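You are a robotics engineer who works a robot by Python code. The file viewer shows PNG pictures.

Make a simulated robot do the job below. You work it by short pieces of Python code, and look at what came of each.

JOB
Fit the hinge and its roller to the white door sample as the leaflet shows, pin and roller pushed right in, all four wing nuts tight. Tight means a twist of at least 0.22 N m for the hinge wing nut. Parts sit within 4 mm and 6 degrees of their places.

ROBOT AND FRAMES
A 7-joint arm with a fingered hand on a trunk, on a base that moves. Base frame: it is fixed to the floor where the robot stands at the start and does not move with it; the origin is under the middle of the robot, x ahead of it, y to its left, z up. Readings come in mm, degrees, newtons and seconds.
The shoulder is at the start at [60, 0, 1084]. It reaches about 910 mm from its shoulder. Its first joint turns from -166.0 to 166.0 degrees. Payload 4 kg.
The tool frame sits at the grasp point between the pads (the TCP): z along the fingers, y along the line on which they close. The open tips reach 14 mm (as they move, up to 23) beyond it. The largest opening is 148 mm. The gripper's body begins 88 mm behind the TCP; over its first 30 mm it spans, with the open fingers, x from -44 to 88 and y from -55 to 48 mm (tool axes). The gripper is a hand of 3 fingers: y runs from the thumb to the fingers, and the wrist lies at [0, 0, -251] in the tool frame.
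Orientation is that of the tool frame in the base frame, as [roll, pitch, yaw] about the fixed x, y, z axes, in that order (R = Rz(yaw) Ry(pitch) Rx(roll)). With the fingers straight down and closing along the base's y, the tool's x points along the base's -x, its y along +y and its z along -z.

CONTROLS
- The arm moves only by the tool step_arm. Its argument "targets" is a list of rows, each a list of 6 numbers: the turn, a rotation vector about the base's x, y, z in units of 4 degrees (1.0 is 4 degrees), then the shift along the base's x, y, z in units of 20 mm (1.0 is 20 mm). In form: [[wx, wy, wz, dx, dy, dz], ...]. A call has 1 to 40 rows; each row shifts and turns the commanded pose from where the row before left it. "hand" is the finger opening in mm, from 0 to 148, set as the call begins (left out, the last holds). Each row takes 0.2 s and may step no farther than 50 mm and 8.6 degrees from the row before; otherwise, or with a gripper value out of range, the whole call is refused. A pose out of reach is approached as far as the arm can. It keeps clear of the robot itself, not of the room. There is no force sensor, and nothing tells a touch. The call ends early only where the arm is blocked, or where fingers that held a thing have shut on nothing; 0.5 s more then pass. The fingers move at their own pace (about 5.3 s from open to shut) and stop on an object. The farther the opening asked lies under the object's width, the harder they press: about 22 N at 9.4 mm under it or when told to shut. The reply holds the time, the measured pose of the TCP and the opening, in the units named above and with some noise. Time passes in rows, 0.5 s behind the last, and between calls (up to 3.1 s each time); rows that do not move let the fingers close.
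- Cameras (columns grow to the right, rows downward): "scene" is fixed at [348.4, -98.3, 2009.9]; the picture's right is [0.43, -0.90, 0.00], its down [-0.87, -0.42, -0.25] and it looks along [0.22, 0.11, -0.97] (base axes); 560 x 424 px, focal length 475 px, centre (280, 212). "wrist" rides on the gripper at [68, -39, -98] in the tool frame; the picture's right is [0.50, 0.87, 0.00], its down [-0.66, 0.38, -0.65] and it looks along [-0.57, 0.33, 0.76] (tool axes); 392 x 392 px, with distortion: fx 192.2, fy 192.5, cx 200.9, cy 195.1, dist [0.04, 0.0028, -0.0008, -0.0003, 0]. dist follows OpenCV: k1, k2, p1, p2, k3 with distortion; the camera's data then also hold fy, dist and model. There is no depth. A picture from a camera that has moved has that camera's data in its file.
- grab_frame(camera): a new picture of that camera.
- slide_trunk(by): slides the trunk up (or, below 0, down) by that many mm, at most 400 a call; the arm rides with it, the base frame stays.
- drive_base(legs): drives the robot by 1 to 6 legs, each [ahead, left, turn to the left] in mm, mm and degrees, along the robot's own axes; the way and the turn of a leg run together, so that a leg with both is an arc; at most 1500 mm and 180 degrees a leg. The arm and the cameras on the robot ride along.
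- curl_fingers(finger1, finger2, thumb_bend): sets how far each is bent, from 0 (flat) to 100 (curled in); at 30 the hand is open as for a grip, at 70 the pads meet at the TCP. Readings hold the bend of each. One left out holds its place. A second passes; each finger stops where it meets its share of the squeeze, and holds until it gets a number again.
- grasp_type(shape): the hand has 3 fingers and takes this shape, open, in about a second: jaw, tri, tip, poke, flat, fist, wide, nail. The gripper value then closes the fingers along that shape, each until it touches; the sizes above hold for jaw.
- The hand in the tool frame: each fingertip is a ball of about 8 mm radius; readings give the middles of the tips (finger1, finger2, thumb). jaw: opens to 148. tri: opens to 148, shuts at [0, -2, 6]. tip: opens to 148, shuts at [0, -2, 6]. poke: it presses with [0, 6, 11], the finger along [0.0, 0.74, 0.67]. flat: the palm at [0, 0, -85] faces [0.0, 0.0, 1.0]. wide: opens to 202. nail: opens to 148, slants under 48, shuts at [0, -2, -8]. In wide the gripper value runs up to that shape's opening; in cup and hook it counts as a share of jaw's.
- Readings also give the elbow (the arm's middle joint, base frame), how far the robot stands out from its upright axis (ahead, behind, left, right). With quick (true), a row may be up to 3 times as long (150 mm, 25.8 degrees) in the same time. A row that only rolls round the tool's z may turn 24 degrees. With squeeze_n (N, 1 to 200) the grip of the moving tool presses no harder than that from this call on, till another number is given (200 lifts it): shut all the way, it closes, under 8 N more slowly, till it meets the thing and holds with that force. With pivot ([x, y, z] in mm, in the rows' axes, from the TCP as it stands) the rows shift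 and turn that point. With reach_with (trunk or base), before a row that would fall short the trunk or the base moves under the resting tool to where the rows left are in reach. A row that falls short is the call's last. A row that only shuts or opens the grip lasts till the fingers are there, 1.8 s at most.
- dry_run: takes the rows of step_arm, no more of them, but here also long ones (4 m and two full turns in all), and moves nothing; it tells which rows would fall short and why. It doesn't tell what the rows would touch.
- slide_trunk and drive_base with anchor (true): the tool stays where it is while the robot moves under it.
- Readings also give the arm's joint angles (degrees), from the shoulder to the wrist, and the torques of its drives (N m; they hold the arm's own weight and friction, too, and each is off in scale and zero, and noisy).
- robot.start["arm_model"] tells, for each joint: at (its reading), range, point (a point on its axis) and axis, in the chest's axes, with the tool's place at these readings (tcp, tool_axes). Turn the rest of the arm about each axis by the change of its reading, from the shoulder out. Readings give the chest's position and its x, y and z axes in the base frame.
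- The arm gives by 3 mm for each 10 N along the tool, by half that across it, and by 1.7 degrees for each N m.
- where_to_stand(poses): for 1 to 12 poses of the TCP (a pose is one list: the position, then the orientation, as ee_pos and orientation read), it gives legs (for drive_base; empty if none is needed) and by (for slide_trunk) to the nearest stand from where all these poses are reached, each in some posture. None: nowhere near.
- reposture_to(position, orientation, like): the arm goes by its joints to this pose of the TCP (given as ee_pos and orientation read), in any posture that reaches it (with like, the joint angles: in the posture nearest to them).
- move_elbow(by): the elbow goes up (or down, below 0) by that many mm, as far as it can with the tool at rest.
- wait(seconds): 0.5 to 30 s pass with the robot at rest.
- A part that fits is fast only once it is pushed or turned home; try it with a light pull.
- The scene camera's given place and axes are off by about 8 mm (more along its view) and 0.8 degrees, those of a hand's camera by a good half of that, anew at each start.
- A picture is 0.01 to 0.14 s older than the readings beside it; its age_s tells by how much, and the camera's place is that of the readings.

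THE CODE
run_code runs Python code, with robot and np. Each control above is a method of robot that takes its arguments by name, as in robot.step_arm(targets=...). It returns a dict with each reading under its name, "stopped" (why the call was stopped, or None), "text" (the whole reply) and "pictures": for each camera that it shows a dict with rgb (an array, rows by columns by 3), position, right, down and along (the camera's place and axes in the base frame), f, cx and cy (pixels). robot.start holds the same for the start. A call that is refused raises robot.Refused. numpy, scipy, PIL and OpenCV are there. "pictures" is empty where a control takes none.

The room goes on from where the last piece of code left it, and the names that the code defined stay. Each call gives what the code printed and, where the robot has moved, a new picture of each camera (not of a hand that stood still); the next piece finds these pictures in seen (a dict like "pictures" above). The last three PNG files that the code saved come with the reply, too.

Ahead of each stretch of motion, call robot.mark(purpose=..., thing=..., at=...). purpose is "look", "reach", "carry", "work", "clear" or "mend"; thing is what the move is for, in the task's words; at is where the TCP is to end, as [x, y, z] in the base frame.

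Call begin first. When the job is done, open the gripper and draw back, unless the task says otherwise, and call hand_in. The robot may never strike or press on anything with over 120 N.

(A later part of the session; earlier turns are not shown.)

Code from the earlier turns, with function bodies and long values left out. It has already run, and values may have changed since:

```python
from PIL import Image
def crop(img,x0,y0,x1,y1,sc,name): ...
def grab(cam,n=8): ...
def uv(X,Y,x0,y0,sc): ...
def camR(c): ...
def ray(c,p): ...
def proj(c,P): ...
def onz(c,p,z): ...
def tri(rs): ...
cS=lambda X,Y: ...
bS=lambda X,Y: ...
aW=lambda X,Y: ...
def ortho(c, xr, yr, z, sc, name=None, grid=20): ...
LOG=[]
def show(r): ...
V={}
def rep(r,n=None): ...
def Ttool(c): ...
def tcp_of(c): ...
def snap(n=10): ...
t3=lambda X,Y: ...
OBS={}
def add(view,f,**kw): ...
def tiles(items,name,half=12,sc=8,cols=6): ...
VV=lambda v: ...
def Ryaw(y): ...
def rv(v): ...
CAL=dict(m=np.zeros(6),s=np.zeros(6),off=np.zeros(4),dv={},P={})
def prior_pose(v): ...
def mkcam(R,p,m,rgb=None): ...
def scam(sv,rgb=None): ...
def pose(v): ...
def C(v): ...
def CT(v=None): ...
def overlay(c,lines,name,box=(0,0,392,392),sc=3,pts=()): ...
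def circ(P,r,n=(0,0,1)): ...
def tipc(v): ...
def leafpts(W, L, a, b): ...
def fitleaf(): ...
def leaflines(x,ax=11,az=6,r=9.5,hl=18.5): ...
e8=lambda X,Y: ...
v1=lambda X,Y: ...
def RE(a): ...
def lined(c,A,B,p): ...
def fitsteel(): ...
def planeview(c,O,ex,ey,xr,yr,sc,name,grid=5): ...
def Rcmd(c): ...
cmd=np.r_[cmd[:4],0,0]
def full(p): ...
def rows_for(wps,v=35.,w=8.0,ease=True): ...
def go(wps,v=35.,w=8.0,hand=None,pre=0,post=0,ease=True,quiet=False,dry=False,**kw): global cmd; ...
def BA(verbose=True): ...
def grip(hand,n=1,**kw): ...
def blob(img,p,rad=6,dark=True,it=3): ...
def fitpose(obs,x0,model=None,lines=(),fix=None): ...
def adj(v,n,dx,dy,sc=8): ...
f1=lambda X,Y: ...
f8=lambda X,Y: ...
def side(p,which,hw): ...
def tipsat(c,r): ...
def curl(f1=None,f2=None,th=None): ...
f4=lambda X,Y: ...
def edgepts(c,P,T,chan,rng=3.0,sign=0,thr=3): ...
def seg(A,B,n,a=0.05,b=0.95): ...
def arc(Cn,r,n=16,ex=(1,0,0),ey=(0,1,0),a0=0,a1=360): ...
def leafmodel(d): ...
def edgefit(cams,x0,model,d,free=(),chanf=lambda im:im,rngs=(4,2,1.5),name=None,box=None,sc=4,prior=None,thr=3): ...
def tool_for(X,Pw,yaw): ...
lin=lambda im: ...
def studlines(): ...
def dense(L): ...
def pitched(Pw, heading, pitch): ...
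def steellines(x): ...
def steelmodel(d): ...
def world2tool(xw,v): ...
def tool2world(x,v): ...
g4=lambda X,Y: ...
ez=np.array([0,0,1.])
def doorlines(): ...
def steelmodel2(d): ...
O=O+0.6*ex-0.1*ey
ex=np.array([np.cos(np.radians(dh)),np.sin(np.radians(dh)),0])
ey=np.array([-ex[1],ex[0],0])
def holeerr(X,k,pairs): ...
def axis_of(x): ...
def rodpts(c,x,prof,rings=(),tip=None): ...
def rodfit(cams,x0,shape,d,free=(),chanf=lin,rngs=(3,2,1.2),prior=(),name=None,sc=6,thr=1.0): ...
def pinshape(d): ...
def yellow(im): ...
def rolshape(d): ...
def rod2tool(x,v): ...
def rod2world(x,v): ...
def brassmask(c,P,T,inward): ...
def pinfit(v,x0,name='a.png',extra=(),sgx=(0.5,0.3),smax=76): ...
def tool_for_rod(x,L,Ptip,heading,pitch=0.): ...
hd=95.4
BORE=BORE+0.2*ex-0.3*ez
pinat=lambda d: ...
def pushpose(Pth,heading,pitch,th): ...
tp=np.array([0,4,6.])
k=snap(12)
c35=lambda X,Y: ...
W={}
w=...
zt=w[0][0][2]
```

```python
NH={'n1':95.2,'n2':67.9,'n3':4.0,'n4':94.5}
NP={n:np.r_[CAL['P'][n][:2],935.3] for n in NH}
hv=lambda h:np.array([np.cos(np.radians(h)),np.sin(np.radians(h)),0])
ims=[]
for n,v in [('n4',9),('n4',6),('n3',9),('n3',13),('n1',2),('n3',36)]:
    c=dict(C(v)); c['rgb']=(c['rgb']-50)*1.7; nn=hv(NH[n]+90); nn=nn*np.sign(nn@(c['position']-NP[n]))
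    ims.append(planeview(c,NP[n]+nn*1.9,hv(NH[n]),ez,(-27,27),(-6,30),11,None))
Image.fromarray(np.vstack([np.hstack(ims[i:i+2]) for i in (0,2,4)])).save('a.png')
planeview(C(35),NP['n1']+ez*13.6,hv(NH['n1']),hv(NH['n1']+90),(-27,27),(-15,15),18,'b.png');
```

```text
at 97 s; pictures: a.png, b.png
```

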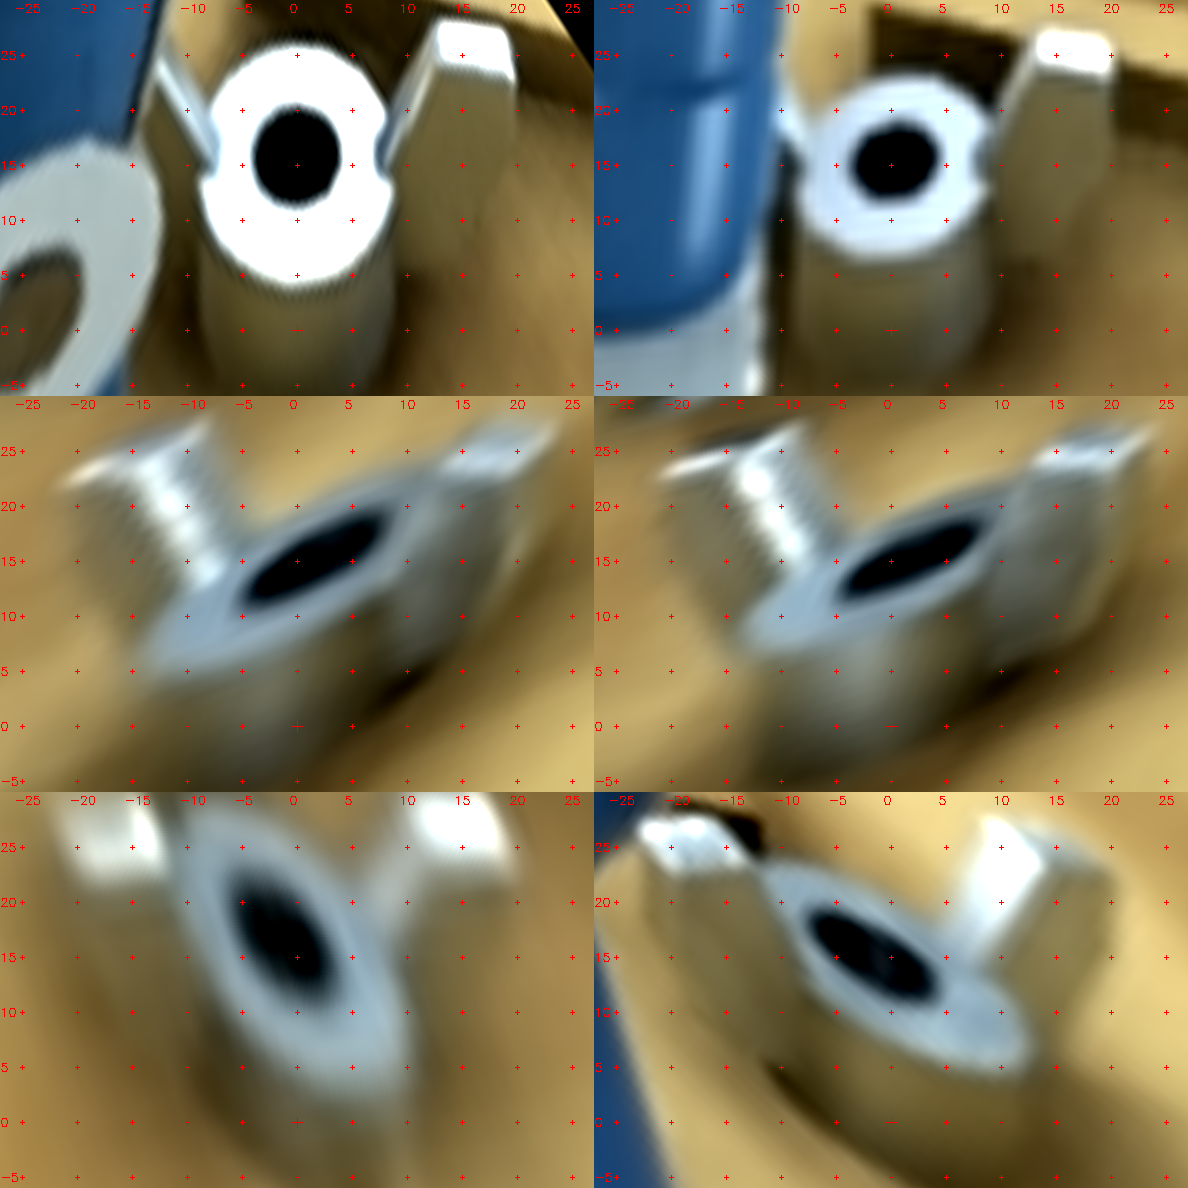

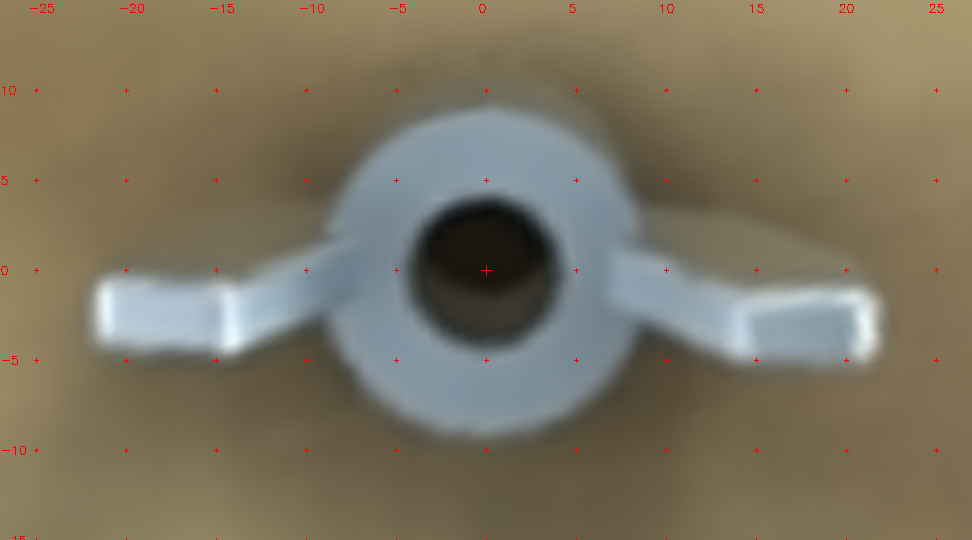

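```python
robot.mark(purpose='clear',thing='hinge pin',at=[534,-402,1010])
go([cmd+np.r_[-ey*23,0,0,0],cmd+np.r_[-ey*27+ez*22,-2,0,0]],v=14); k=snap(12); crop(V[k]['rgb'],150,100,330,260,6,'a.png')
def nutgrip(n,yaw,h=10.5): return np.r_[NP[n]+ez*(h+6),yaw,0,0]-CAL['off']
GN=nutgrip('n1',95.2)
robot.mark(purpose='reach',thing='wing nut',at=[float(a) for a in GN[:3]])
go([[534,-385,1040,178],[533,-220,1038,140],GN+[0,-14,48,5,0,0],GN+[0,0,26,0,0,0]],hand=28,squeeze_n=8); k=snap(12)
def nutlines(P,h,R=None):
    R=RE([0,0,h]) if R is None else R
    L=[circ([0,0,13.6],9.1),circ([0,0,13.6],4.3),circ([0,0,0],9.1)]+[np.array([[s_*13,1.75,23.8],[s_*19.8,1.75,23.2],[s_*19.8,-1.75,23.2],[s_*13,-1.75,23.8],[s_*13,1.75,23.8]]) for s_ in(1,-1)]
    return [P+l@R.T for l in L]
overlay(C(k),nutlines(NP['n1'],NH['n1']),'b.png',(130,100,280,230),6)
S4=grab('scene',16); sc4=scam(CAL['s'],S4['rgb']); planeview(sc4,O+ez*4,ex,ey,(-135,135),(-60,60),5,'c.png',10);
```

```text
rows 4 t 98.6 stop None 
 cmd [ 533.92 -402.96 1005.16  183.47    0.      0.  ] ee [533.3, -403.3, 1003.2] [180.0, 0.3, -176.5] gap 0.0 bend [70.0, 69.0, 69.0] 
 tips [[5.5, 4.6, 7.2], [-7.7, 6.4, 7.1], [0.0, -8.2, 5.4]] 
 q [54.7, 33.8, 18.9, 80.2, -11.0, 67.7, -128.3] tau [-0.29, -21.98, 1.41, -9.11, 0.0, -0.02, -0.02]
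view 49
rows 15 t 102.2 stop None 
 cmd [532.57 -32.47 977.86  95.27   0.     0.  ] ee [530.1, -31.6, 977.0] [180.0, 0.2, 95.0] gap 28.1 bend [63.0, 62.0, 62.0] 
 tips [[19.3, 11.1, 6.3], [-19.3, 10.5, 6.6], [0.0, -22.8, 6.7]] 
 q [13.3, 13.9, 18.6, 115.6, -5.9, 51.4, 3.2] tau [-0.37, -14.43, 0.53, -8.14, -0.01, 0.01, -0.05]
view 50
at 102 s; pictures: scene, wrist, a.png, b.png, c.png
```

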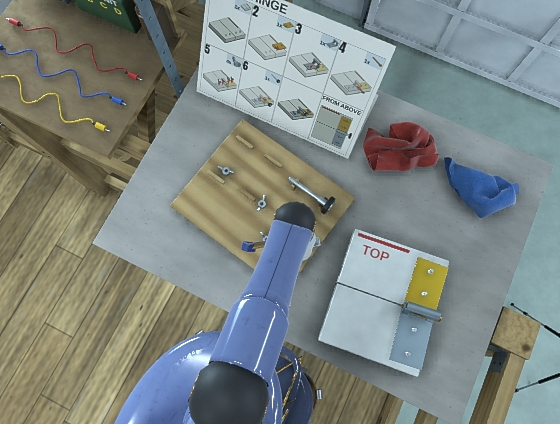

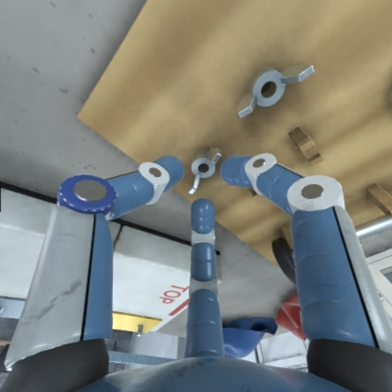

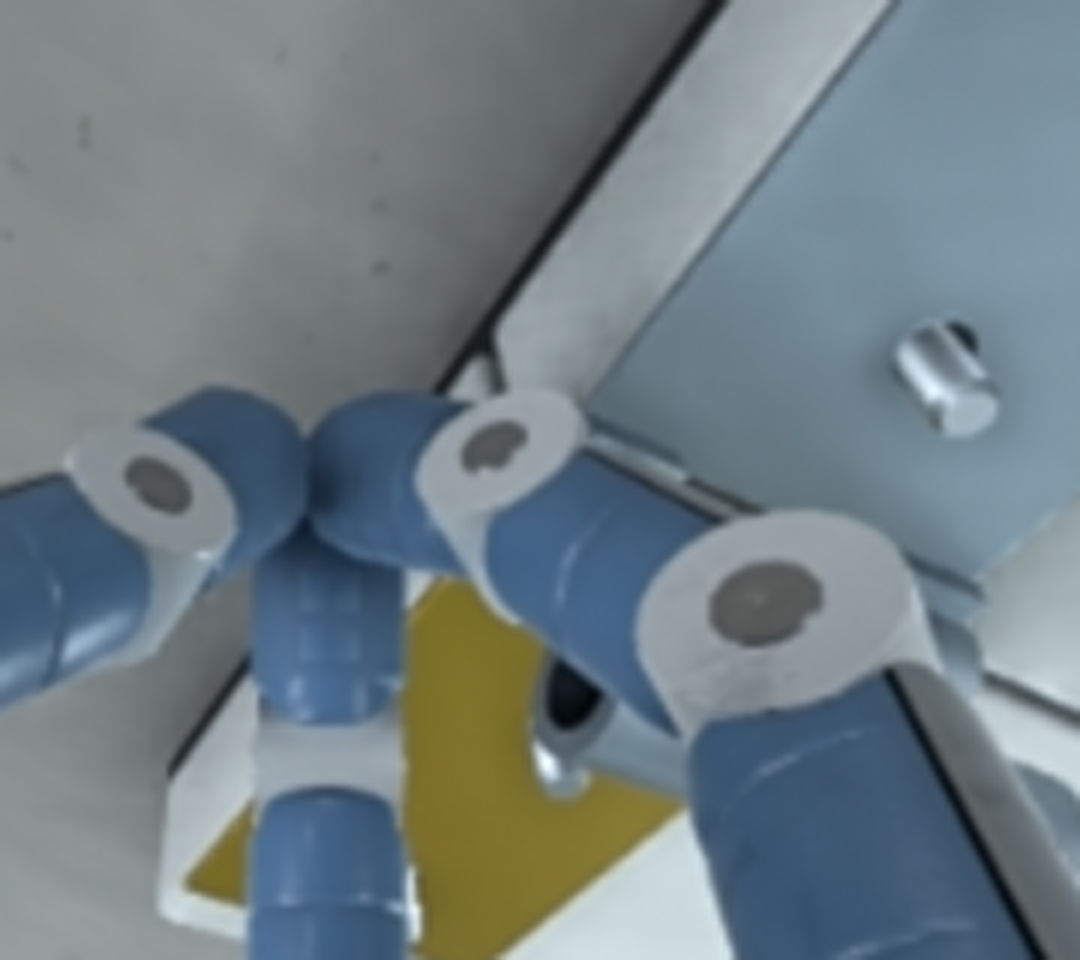

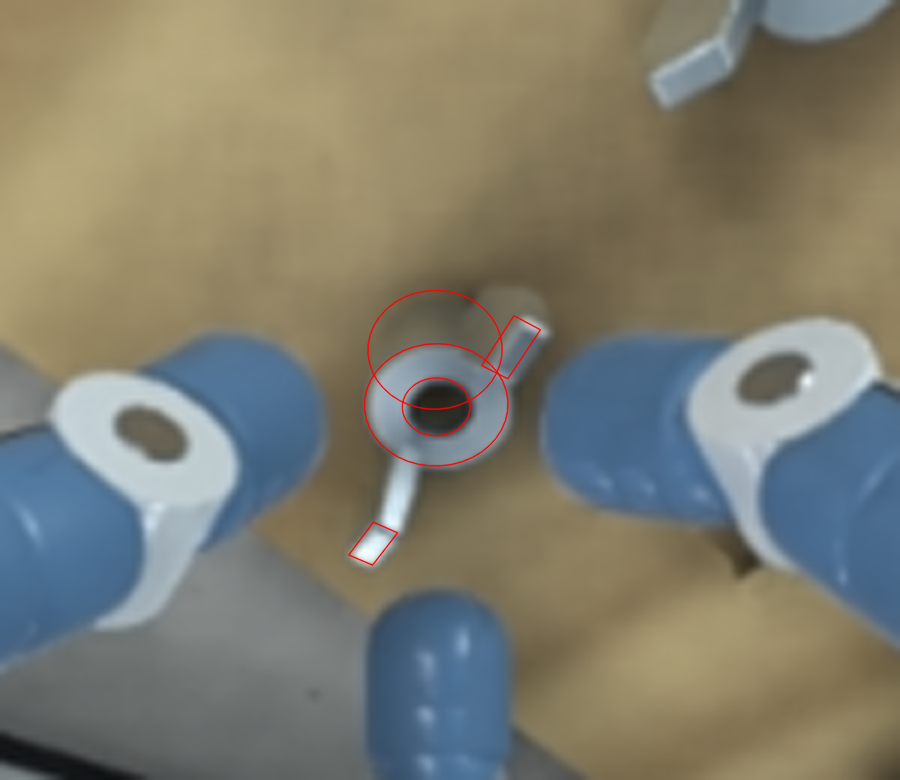

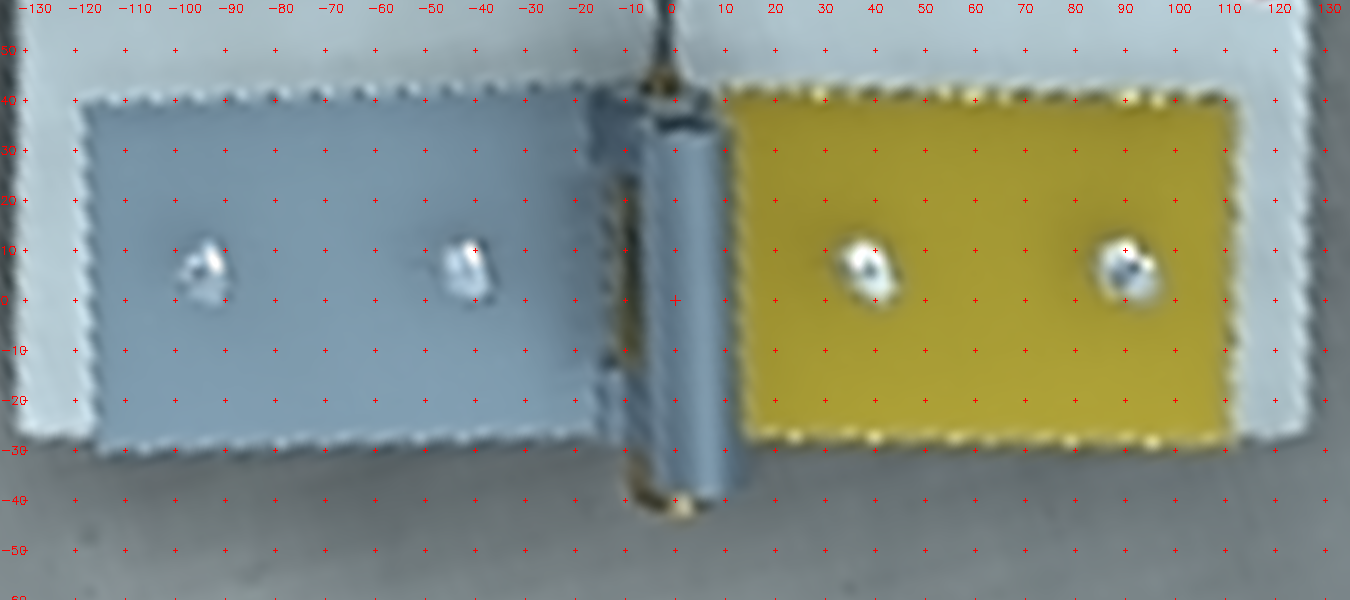

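```python
d=onz(C(50),blob(V[50]['rgb'],proj(C(50),NP['n1']+ez*13.6)[0],8),948.9)-NP['n1']; d=d-(pose(50)[1]-cmd[:3]-CAL['off'][:3]); print(d)
GN[:2]+=d[:2]*0.7
go(GN,v=12); grip(0); k=snap(12); V[k]['touch']=True
overlay(C(k),nutlines(NP['n1'],NH['n1']),'a.png',(130,120,280,250),6)
robot.mark(purpose='carry',thing='wing nut',at=[437,-344,1001])
go(cmd+[0,0,15,0,0,0],v=7); k=snap(16)
crop(V[k]['rgb'],160,150,250,230,12,'b.png')
```

```text
[ 1.42  0.03 13.72]
rows 3 t 103.3 stop None 
 cmd [533.56 -32.45 951.86  95.27   0.     0.  ] ee [530.8, -32.6, 951.8] [179.9, 0.1, 95.2] gap 28.1 bend [63.0, 62.0, 62.0] 
 tips [[19.3, 11.1, 6.3], [-19.3, 10.5, 6.6], [0.0, -22.8, 6.7]] 
 q [12.7, 16.7, 18.0, 117.2, -7.2, 47.2, 4.2] tau [-0.83, -14.52, 0.82, -6.91, 0.13, 0.02, -0.02]
rows 1 t 105.0 stop None 
 cmd [533.56 -32.45 951.86  95.27   0.     0.  ] ee [530.8, -32.5, 952.2] [179.9, 0.1, 95.2] gap 11.5 bend [67.0, 67.0, 66.0] 
 tips [[12.3, 7.4, 6.5], [-11.6, 7.0, 5.6], [-0.2, -15.1, 5.6]] 
 q [12.7, 16.6, 18.0, 117.2, -7.2, 47.2, 4.2] tau [-0.21, -13.83, 1.03, -6.66, 0.34, 0.15, -0.05]
view 51
rows 3 t 105.9 stop None 
 cmd [533.56 -32.45 966.86  95.27   0.     0.  ] ee [530.5, -30.5, 966.2] [179.9, 0.1, 95.2] gap 11.5 bend [67.0, 67.0, 66.0] 
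 tips [[12.3, 7.4, 6.5], [-11.0, 7.2, 5.6], [-0.2, -15.1, 5.6]] 
 q [13.0, 15.1, 18.2, 116.3, -6.4, 49.6, 3.5] tau [-0.02, -14.43, 0.76, -8.39, 0.02, 0.09, -0.05]
view 52
at 106 s; pictures: scene, wrist, a.png, b.png
```

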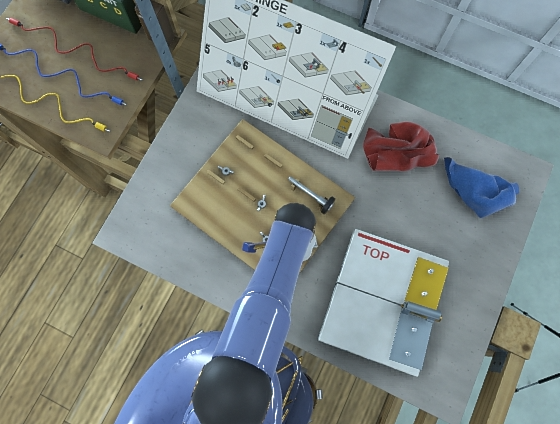

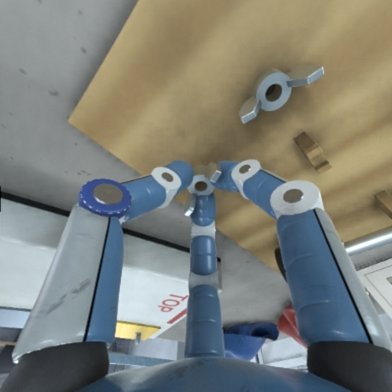

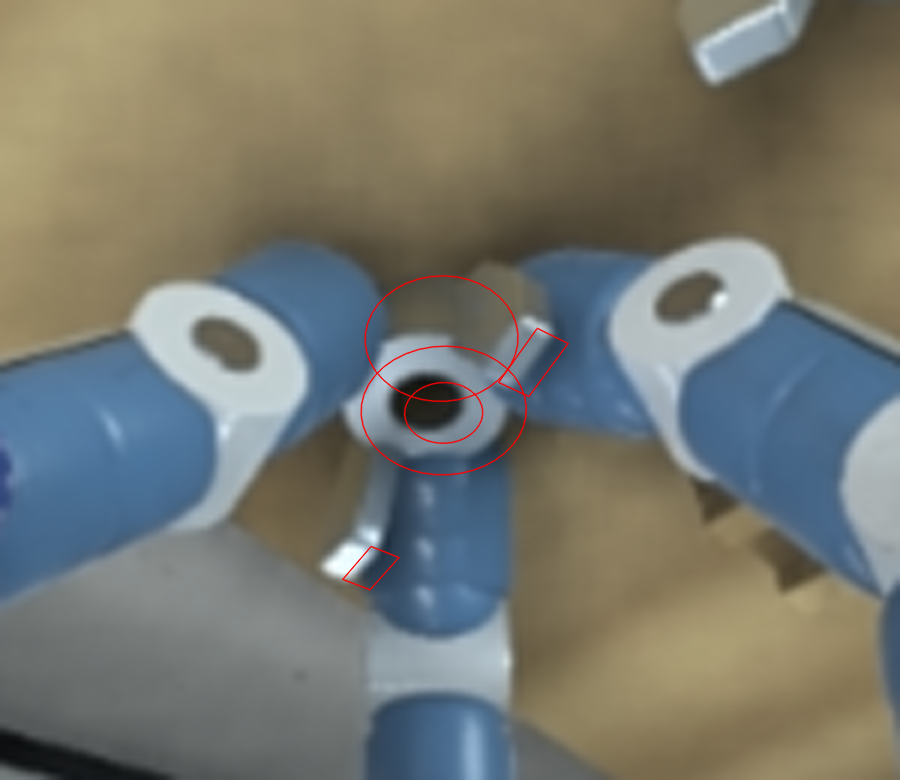

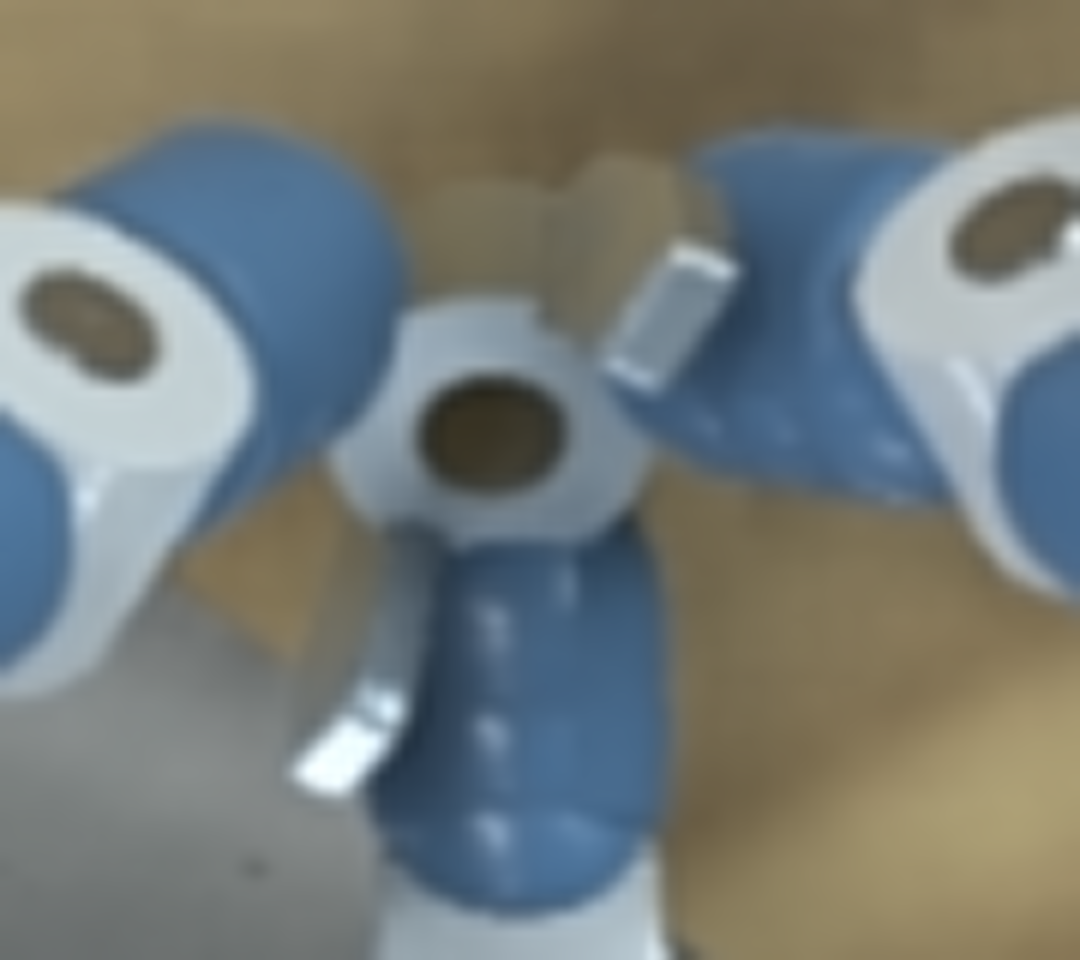

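```python
for v in range(34,max(V)+1): print(v,prior_pose(v)[1]-V[v]['cmd'][:3],V[v]['r']['chest position'],V[v]['r']['robot x, y, heading'],V[v].get('touch'))
def nutmodel(d):
    S_=[arc([0,0,13.6],d[0],16)]
    for s_ in(1,-1):
        q=[[s_*13,1.75,23.8],[s_*19.8,1.75,23.2],[s_*19.8,-1.75,23.2],[s_*13,-1.75,23.8]]
        S_+=[seg(q[0],q[1],4,.15,.85),seg(q[1],q[2],3,.25,.75),seg(q[2],q[3],4,.15,.85)]
    return np.vstack([s_[0] for s_ in S_]),np.vstack([s_[1] for s_ in S_])
n12=lambda X,Y:uv(X,Y,160,150,12)
ct=CT(52)
XN=fitpose([(ct,[0,0,13.6],n12(491,433)),(ct,[16.4,0,23.5],n12(670,318)),(ct,[-16.4,0,23.5],n12(350,748))],[0,0,16.5,180,0,0],fix=[(2,16.8,0.5)])
overlay(ct,nutlines(XN[:3],0,RE(XN[3:6])),'a.png',(160,150,250,230),12);
```

```text
34 [-0.9   0.48 -0.5 ] [83.1, -49.7, 1085.0] [85.9, -48.5, -0.2] None
35 [ 0.31  0.81 -0.77] [83.1, -49.5, 1084.6] [85.9, -48.5, -0.2] None
36 [-0.57  0.56 -0.49] [82.9, -49.5, 1084.7] [85.9, -48.5, -0.2] None
37 [-0.29  0.5  -0.47] [83.0, -49.6, 1084.7] [85.9, -48.5, -0.2] True
38 [-0.22 -0.34  1.21] [83.0, -49.5, 1084.6] [85.9, -48.5, -0.2] True
39 [-0.82 -1.86  1.26] [82.9, -49.6, 1084.5] [85.9, -48.5, -0.2] None
40 [-0.15 -0.72 -0.21] [83.0, -49.8, 1084.5] [85.9, -48.5, -0.2] True
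41 [-0.47  1.17 -0.37] [83.1, -49.8, 1084.5] [85.9, -48.5, -0.2] True
42 [-0.6  -0.36  0.18] [83.1, -49.8, 1084.5] [85.9, -48.5, -0.2] True
43 [-0.82 -2.99 -0.54] [83.3, -50.3, 1084.5] [85.9, -48.6, -0.2] True
44 [-0.28 -4.61  0.49] [85.1, -51.9, 1084.4] [85.9, -48.6, -0.2] True
45 [0.33 0.16 1.34] [83.8, -50.9, 1083.4] [85.9, -48.5, -0.2] True
46 [0.   0.11 1.89] [83.1, -49.9, 1083.7] [85.9, -48.5, -0.2] True
47 [-0.43 -4.99  1.16] [83.3, -51.3, 1084.6] [85.9, -48.6, -0.2] True
48 [-1.05 -7.77 -0.09] [83.5, -52.1, 1084.1] [85.9, -48.6, -0.2] True
49 [-0.64 -1.54 -1.33] [83.8, -49.6, 1083.7] [85.9, -48.5, -0.2] None
50 [-2.    0.64 -0.4 ] [83.8, -49.5, 1083.7] [85.9, -48.5, -0.2] None
51 [-1.86 -0.15  0.38] [83.8, -49.5, 1083.7] [85.9, -48.5, -0.2] True
52 [-1.72  1.53 -0.13] [83.7, -49.4, 1083.7] [85.9, -48.5, -0.2] None
pose [  1.1   -1.97  16.89 180.97  -0.75  -0.4 ] +- [0.53 0.56 0.48 1.45 0.77 0.55] 
 res [ 0.06 -0.13 -0.01  0.02 -0.04  0.12  0.05]
at 106 s; pictures: a.png
```

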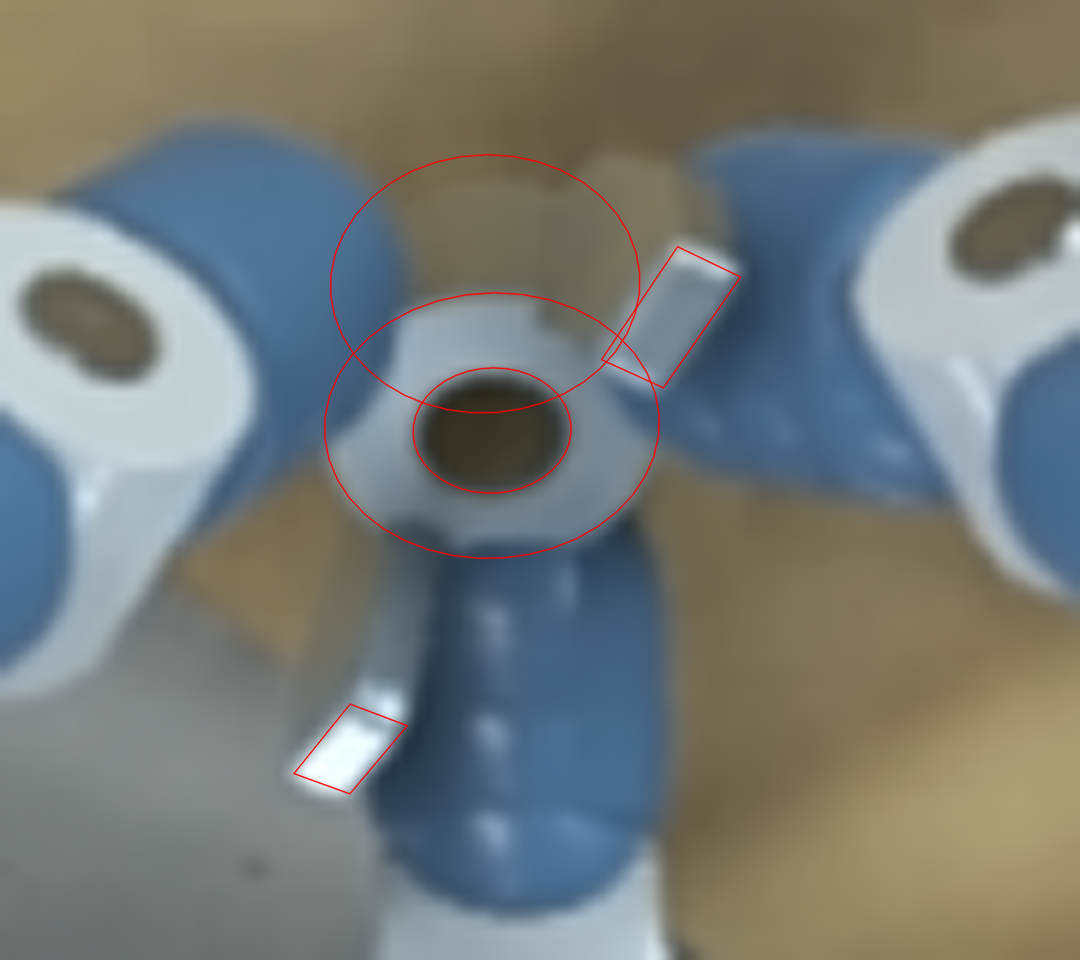

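```python
O=O+5.5*ey-0.4*ex; STUD=[O+ex*a for a in (91.5,39.4,-39.4,-91.5)]
XN[:3]=[0.8,-1.8,17.3]
def nutpose(S_,zb,yaw,xn): 
    c=np.r_[0,0,0,yaw,0,0]; c[:3]=np.r_[S_[:2],zb]-Rcmd(c)@np.array(xn[:3]); return c-CAL['off']
T=nutpose(STUD[3],984+15,215,XN)
go([[528,-45,1005,102],[470,-230,1030,170],T+[2,8,5,-5,0,0],T]); k=snap(16)
print(LOG[-1]["joints allow a turn about the tool's z of"])
overlay(C(k),studlines()+doorlines(),'a.png')
planeview(C(k),STUD[3]+ez*17,ex,ey,(-20,20),(-20,20),16,'b.png',2);
```

```text
rows 19 t 110.1 stop None 
 cmd [ 435.69 -342.05 1016.06  215.07    0.      0.  ] ee [435.3, -342.6, 1015.0] [179.9, 0.1, -145.3] gap 12.0 bend [67.0, 67.0, 66.0] 
 tips [[12.3, 7.4, 6.5], [-12.3, 6.0, 5.5], [-0.6, -16.1, 6.2]] 
 q [55.2, 14.1, 11.7, 107.3, -3.2, 58.9, -167.0] tau [-0.74, -16.67, 0.46, -8.55, -0.04, -0.05, 0.01]
view 53
[360.0, -10.0]
at 110 s; pictures: scene, wrist, a.png, b.png
```

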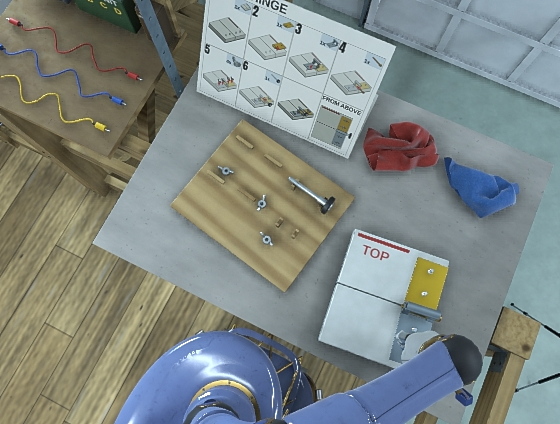

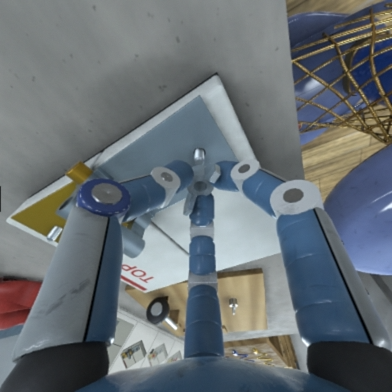

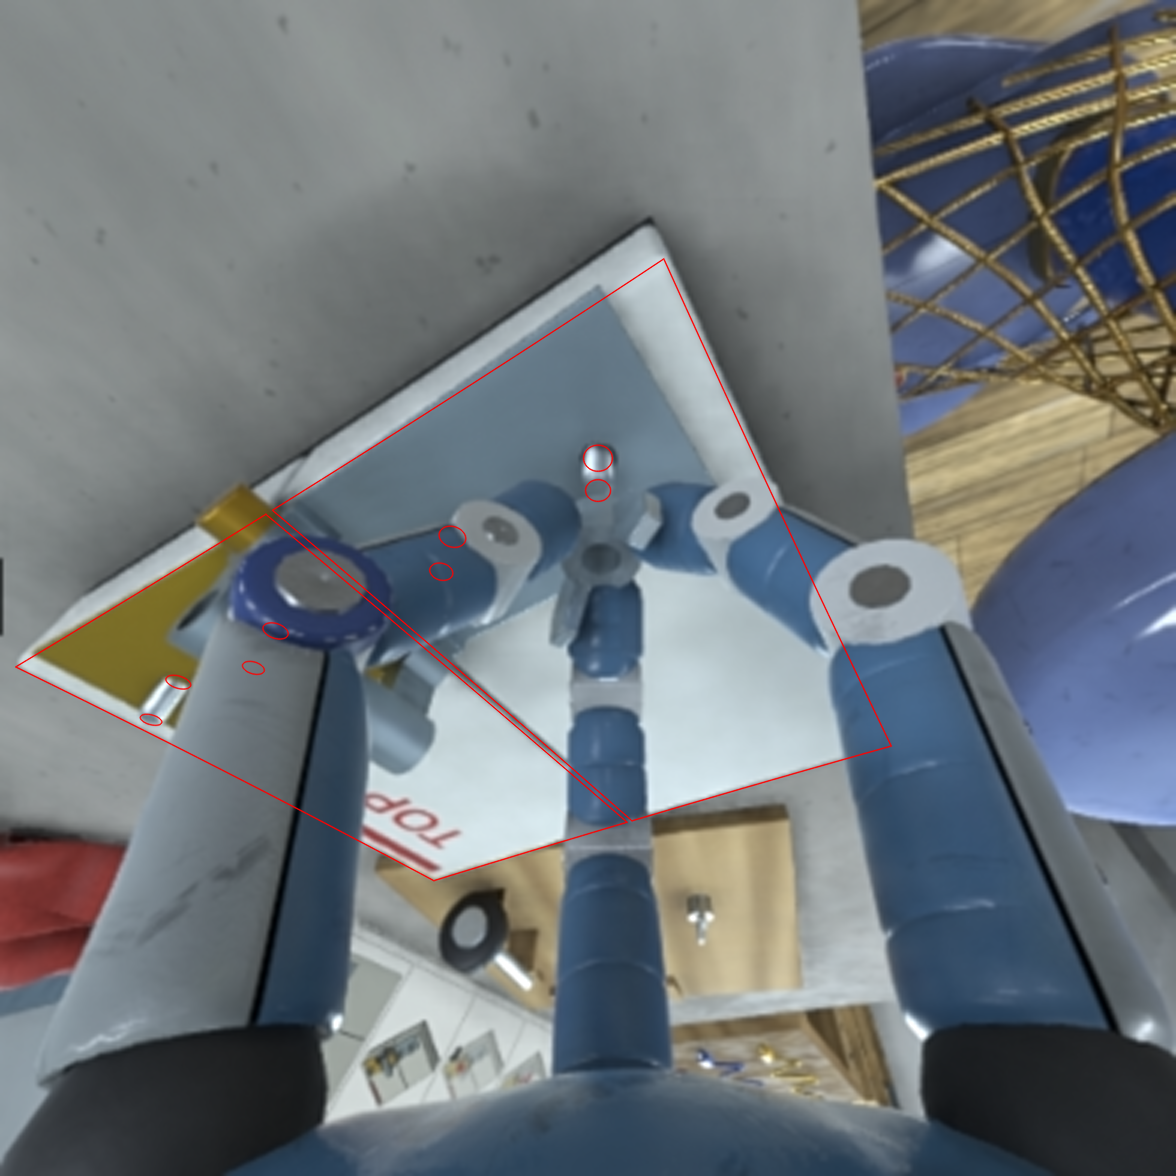

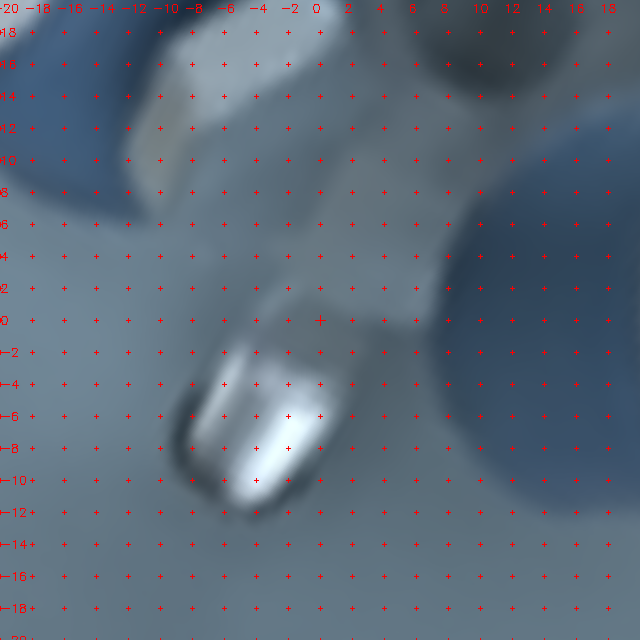

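```python
c=dict(C(53)); 
planeview(c,O,ex,ey,(-145,-55),(-50,25),10,'a.png',5)
c['rgb']=(c['rgb']-60)*2.5
overlay(c,[circ(STUD[3]+ez*h,r) for h,r in ((4.2,3.9),(17,3.1))],'b.png',(180,140,222,200),16)
crop(c['rgb'],180,140,222,200,16,'c.png')
```

```text
at 110 s; pictures: a.png, b.png, c.png
```

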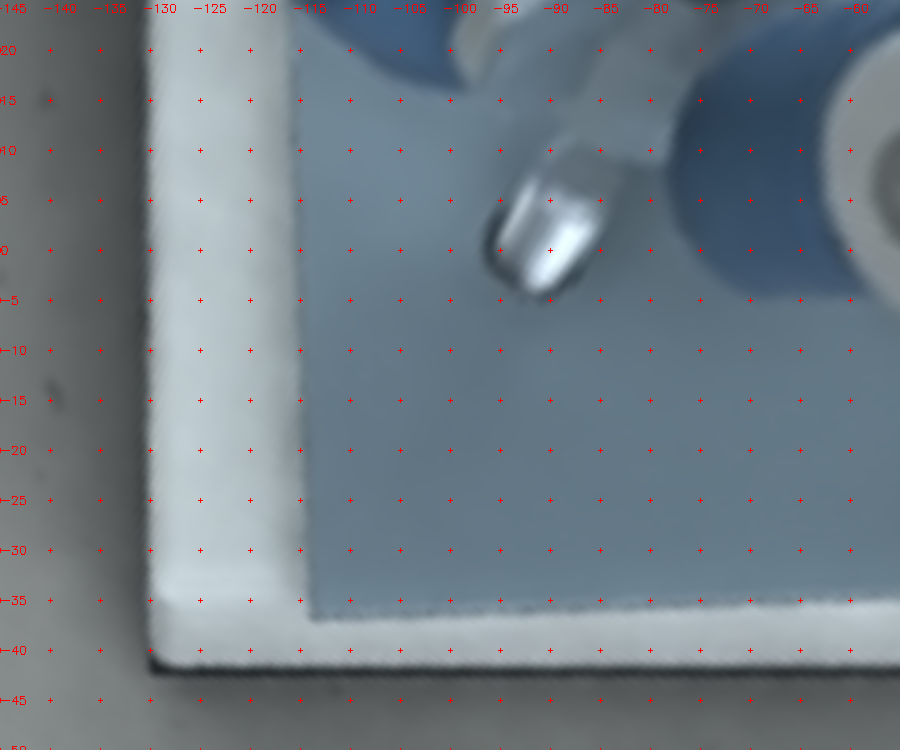

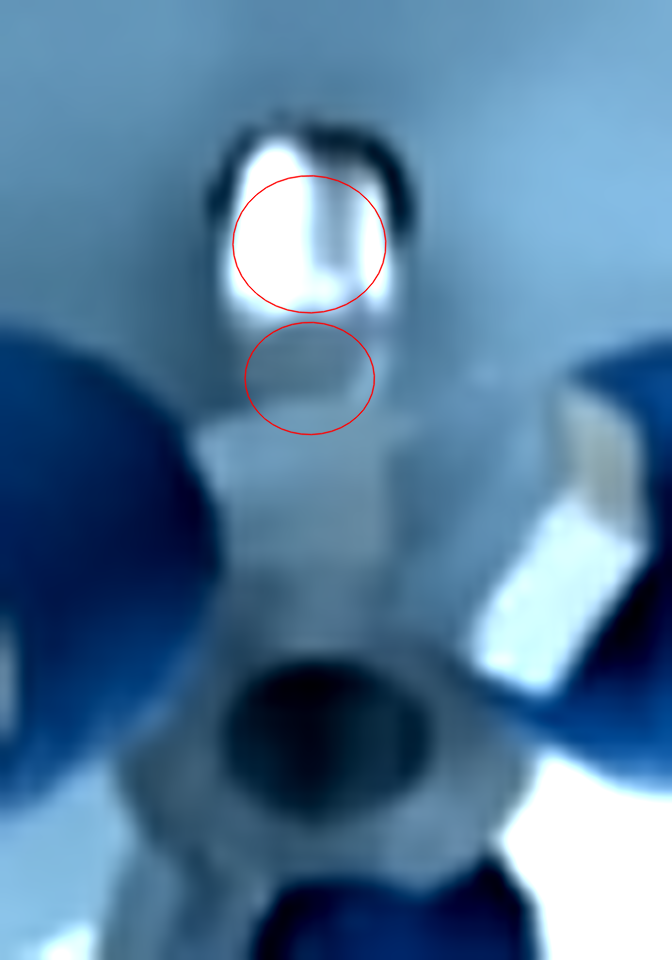

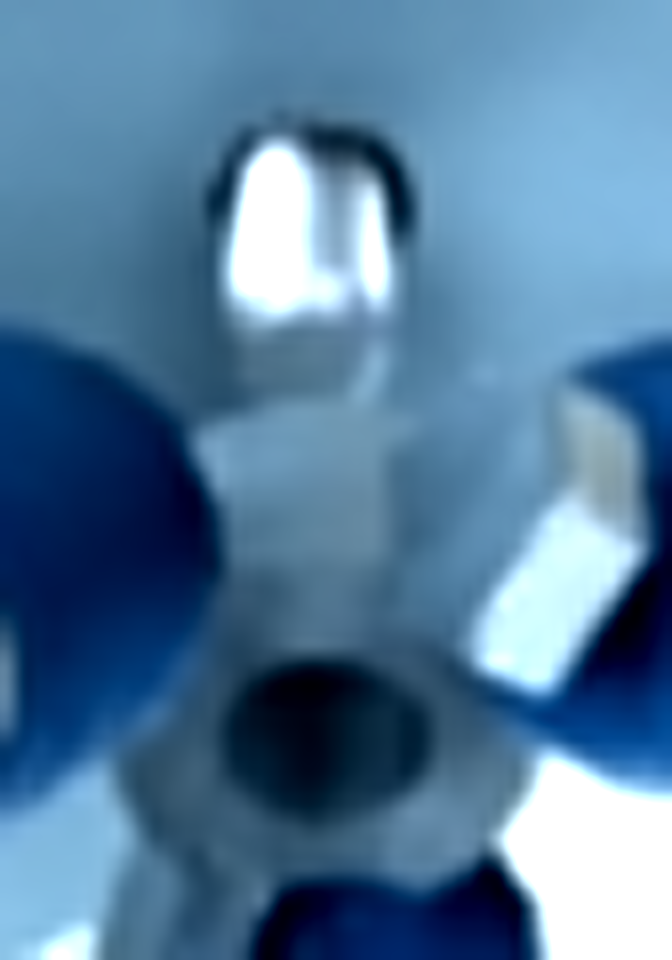

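```python
XN[:3]=[0.6,-1.95,17.3]; print(pose(53)[1]-cmd[:3]-CAL['off'][:3])
S4_=STUD[3]-0.15*ex-0.2*ey-(pose(53)[1]-cmd[:3]-CAL['off'][:3])
go([nutpose(S4_,988,215,XN),nutpose(S4_,980.5,215,XN)],v=5); k=snap(16); V[k]['touch']=True
def nutcrop(k,name='a.png'): crop((V[k]['rgb']-30)*1.5,150,135,260,235,10,name); print('hole',blob(V[k]['rgb'],[200.5,186],9))
nutcrop(k); print(blob(V[53]['rgb'],[200.5,186],9))
```

```text
[-0.21 -0.28 -0.11]
rows 5 t 111.4 stop None 
 cmd [ 435.69 -342.05  997.06  215.07    0.      0.  ] ee [434.9, -342.1, 998.5] [-179.9, 0.2, -145.0] gap 12.0 bend [67.0, 67.0, 66.0] 
 tips [[12.6, 6.6, 5.9], [-12.3, 6.0, 5.5], [-0.6, -16.1, 6.2]] 
 q [55.0, 15.3, 11.6, 109.2, -3.6, 55.8, -167.0] tau [-0.72, -14.18, 0.21, -6.42, 0.04, 0.0, -0.01]
view 54
hole [199.99 186.39]
[198.5  185.16]
at 111 s; pictures: scene, wrist, a.png
```

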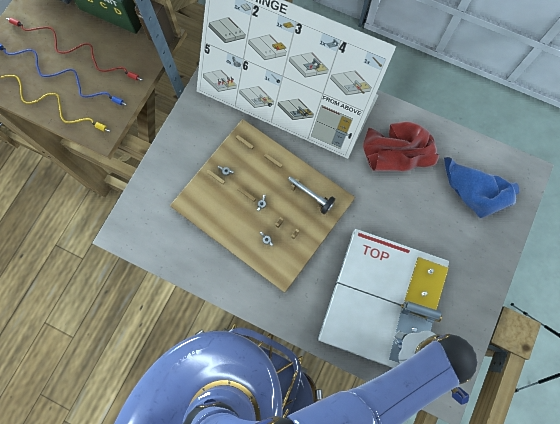

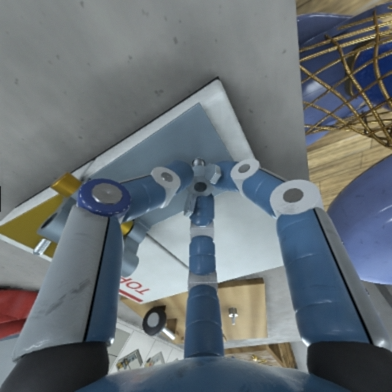

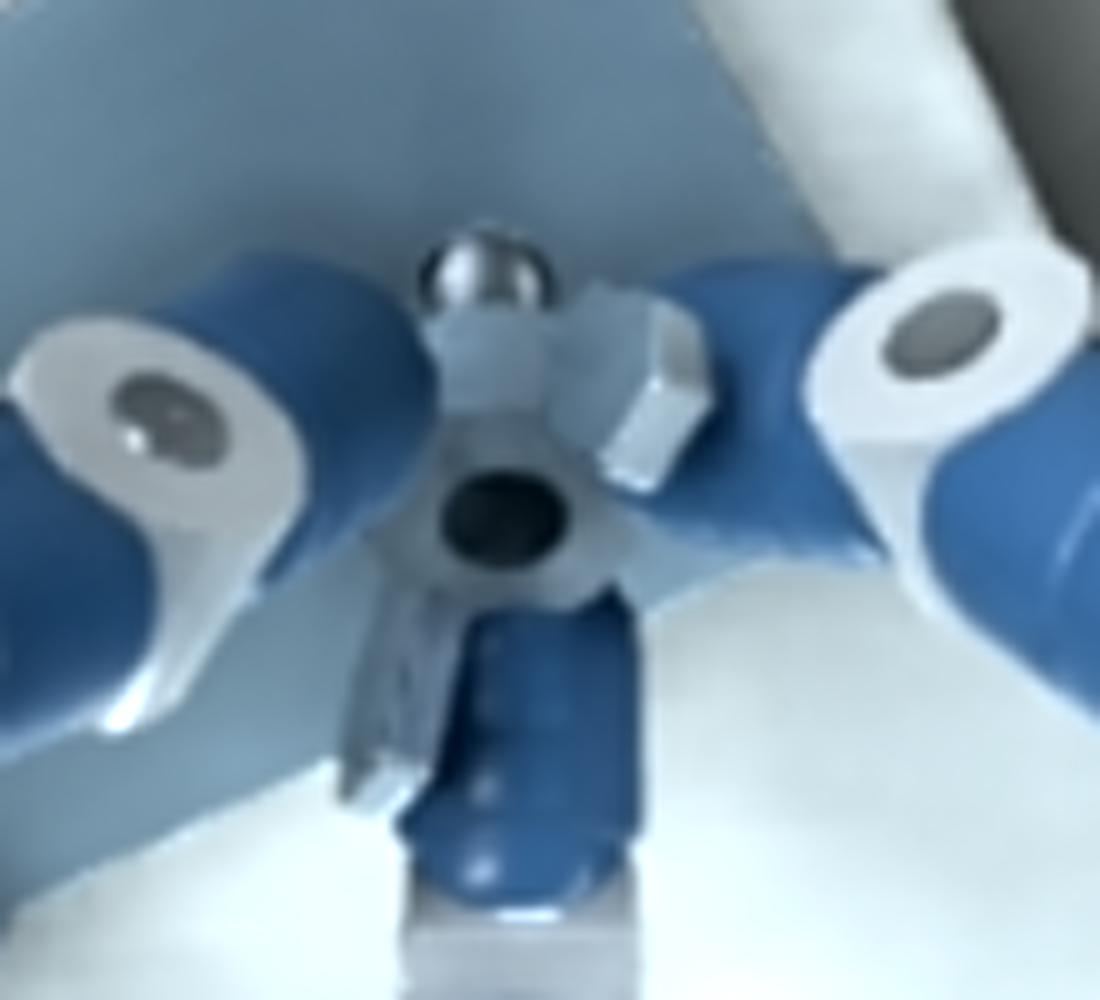

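```python
def spin(S_,z0,z1,dyaw,xn,w=20,**kw):
    global cmd
    n=int(np.ceil(abs(dyaw)/w)); y0=cmd[3]+CAL['off'][3]
    Q=np.array([cmd]+[nutpose(S_,z0+(z1-z0)*u,y0+dyaw*u,xn) for u in np.linspace(0,1,n+1)[1:]]); D=np.diff(Q,axis=0)
    rows=[[0,0,float(q[3]/4),float(q[0]/20),float(q[1]/20),float(q[2]/20)] for q in D]
    if w>8.6: kw['quick']=True
    r=robot.step_arm(targets=rows,**kw); cmd=Q[-1]; r['cmd']=cmd.copy(); LOG.append(r); rep(r,n)
    if r['stopped']: print(r['text']); raise RuntimeError('stopped')
    return r
robot.mark(purpose='work',thing='wing nut',at=[float(S4_[0]),float(S4_[1]),989.])
spin(S4_,980.5,980.5,-120,XN); k=snap(16); V[k]['touch']=True; nutcrop(k)
```

```text
rows 6 t 113.2 stop None 
 cmd [ 438.78 -344.59  997.86   95.07    0.      0.  ] ee [437.1, -345.5, 996.6] [-179.7, 0.3, 95.2] gap 11.9 bend [67.0, 67.0, 66.0] 
 tips [[12.6, 6.6, 5.9], [-12.3, 6.0, 5.5], [-0.6, -16.1, 6.2]] 
 q [38.8, 16.0, -6.9, 108.1, 1.8, 56.0, -51.7] tau [-0.45, -16.05, -0.31, -8.53, -0.02, -0.05, 0.0]
view 55
hole [199.77 186.15]
at 113 s; pictures: scene, wrist, a.png
```

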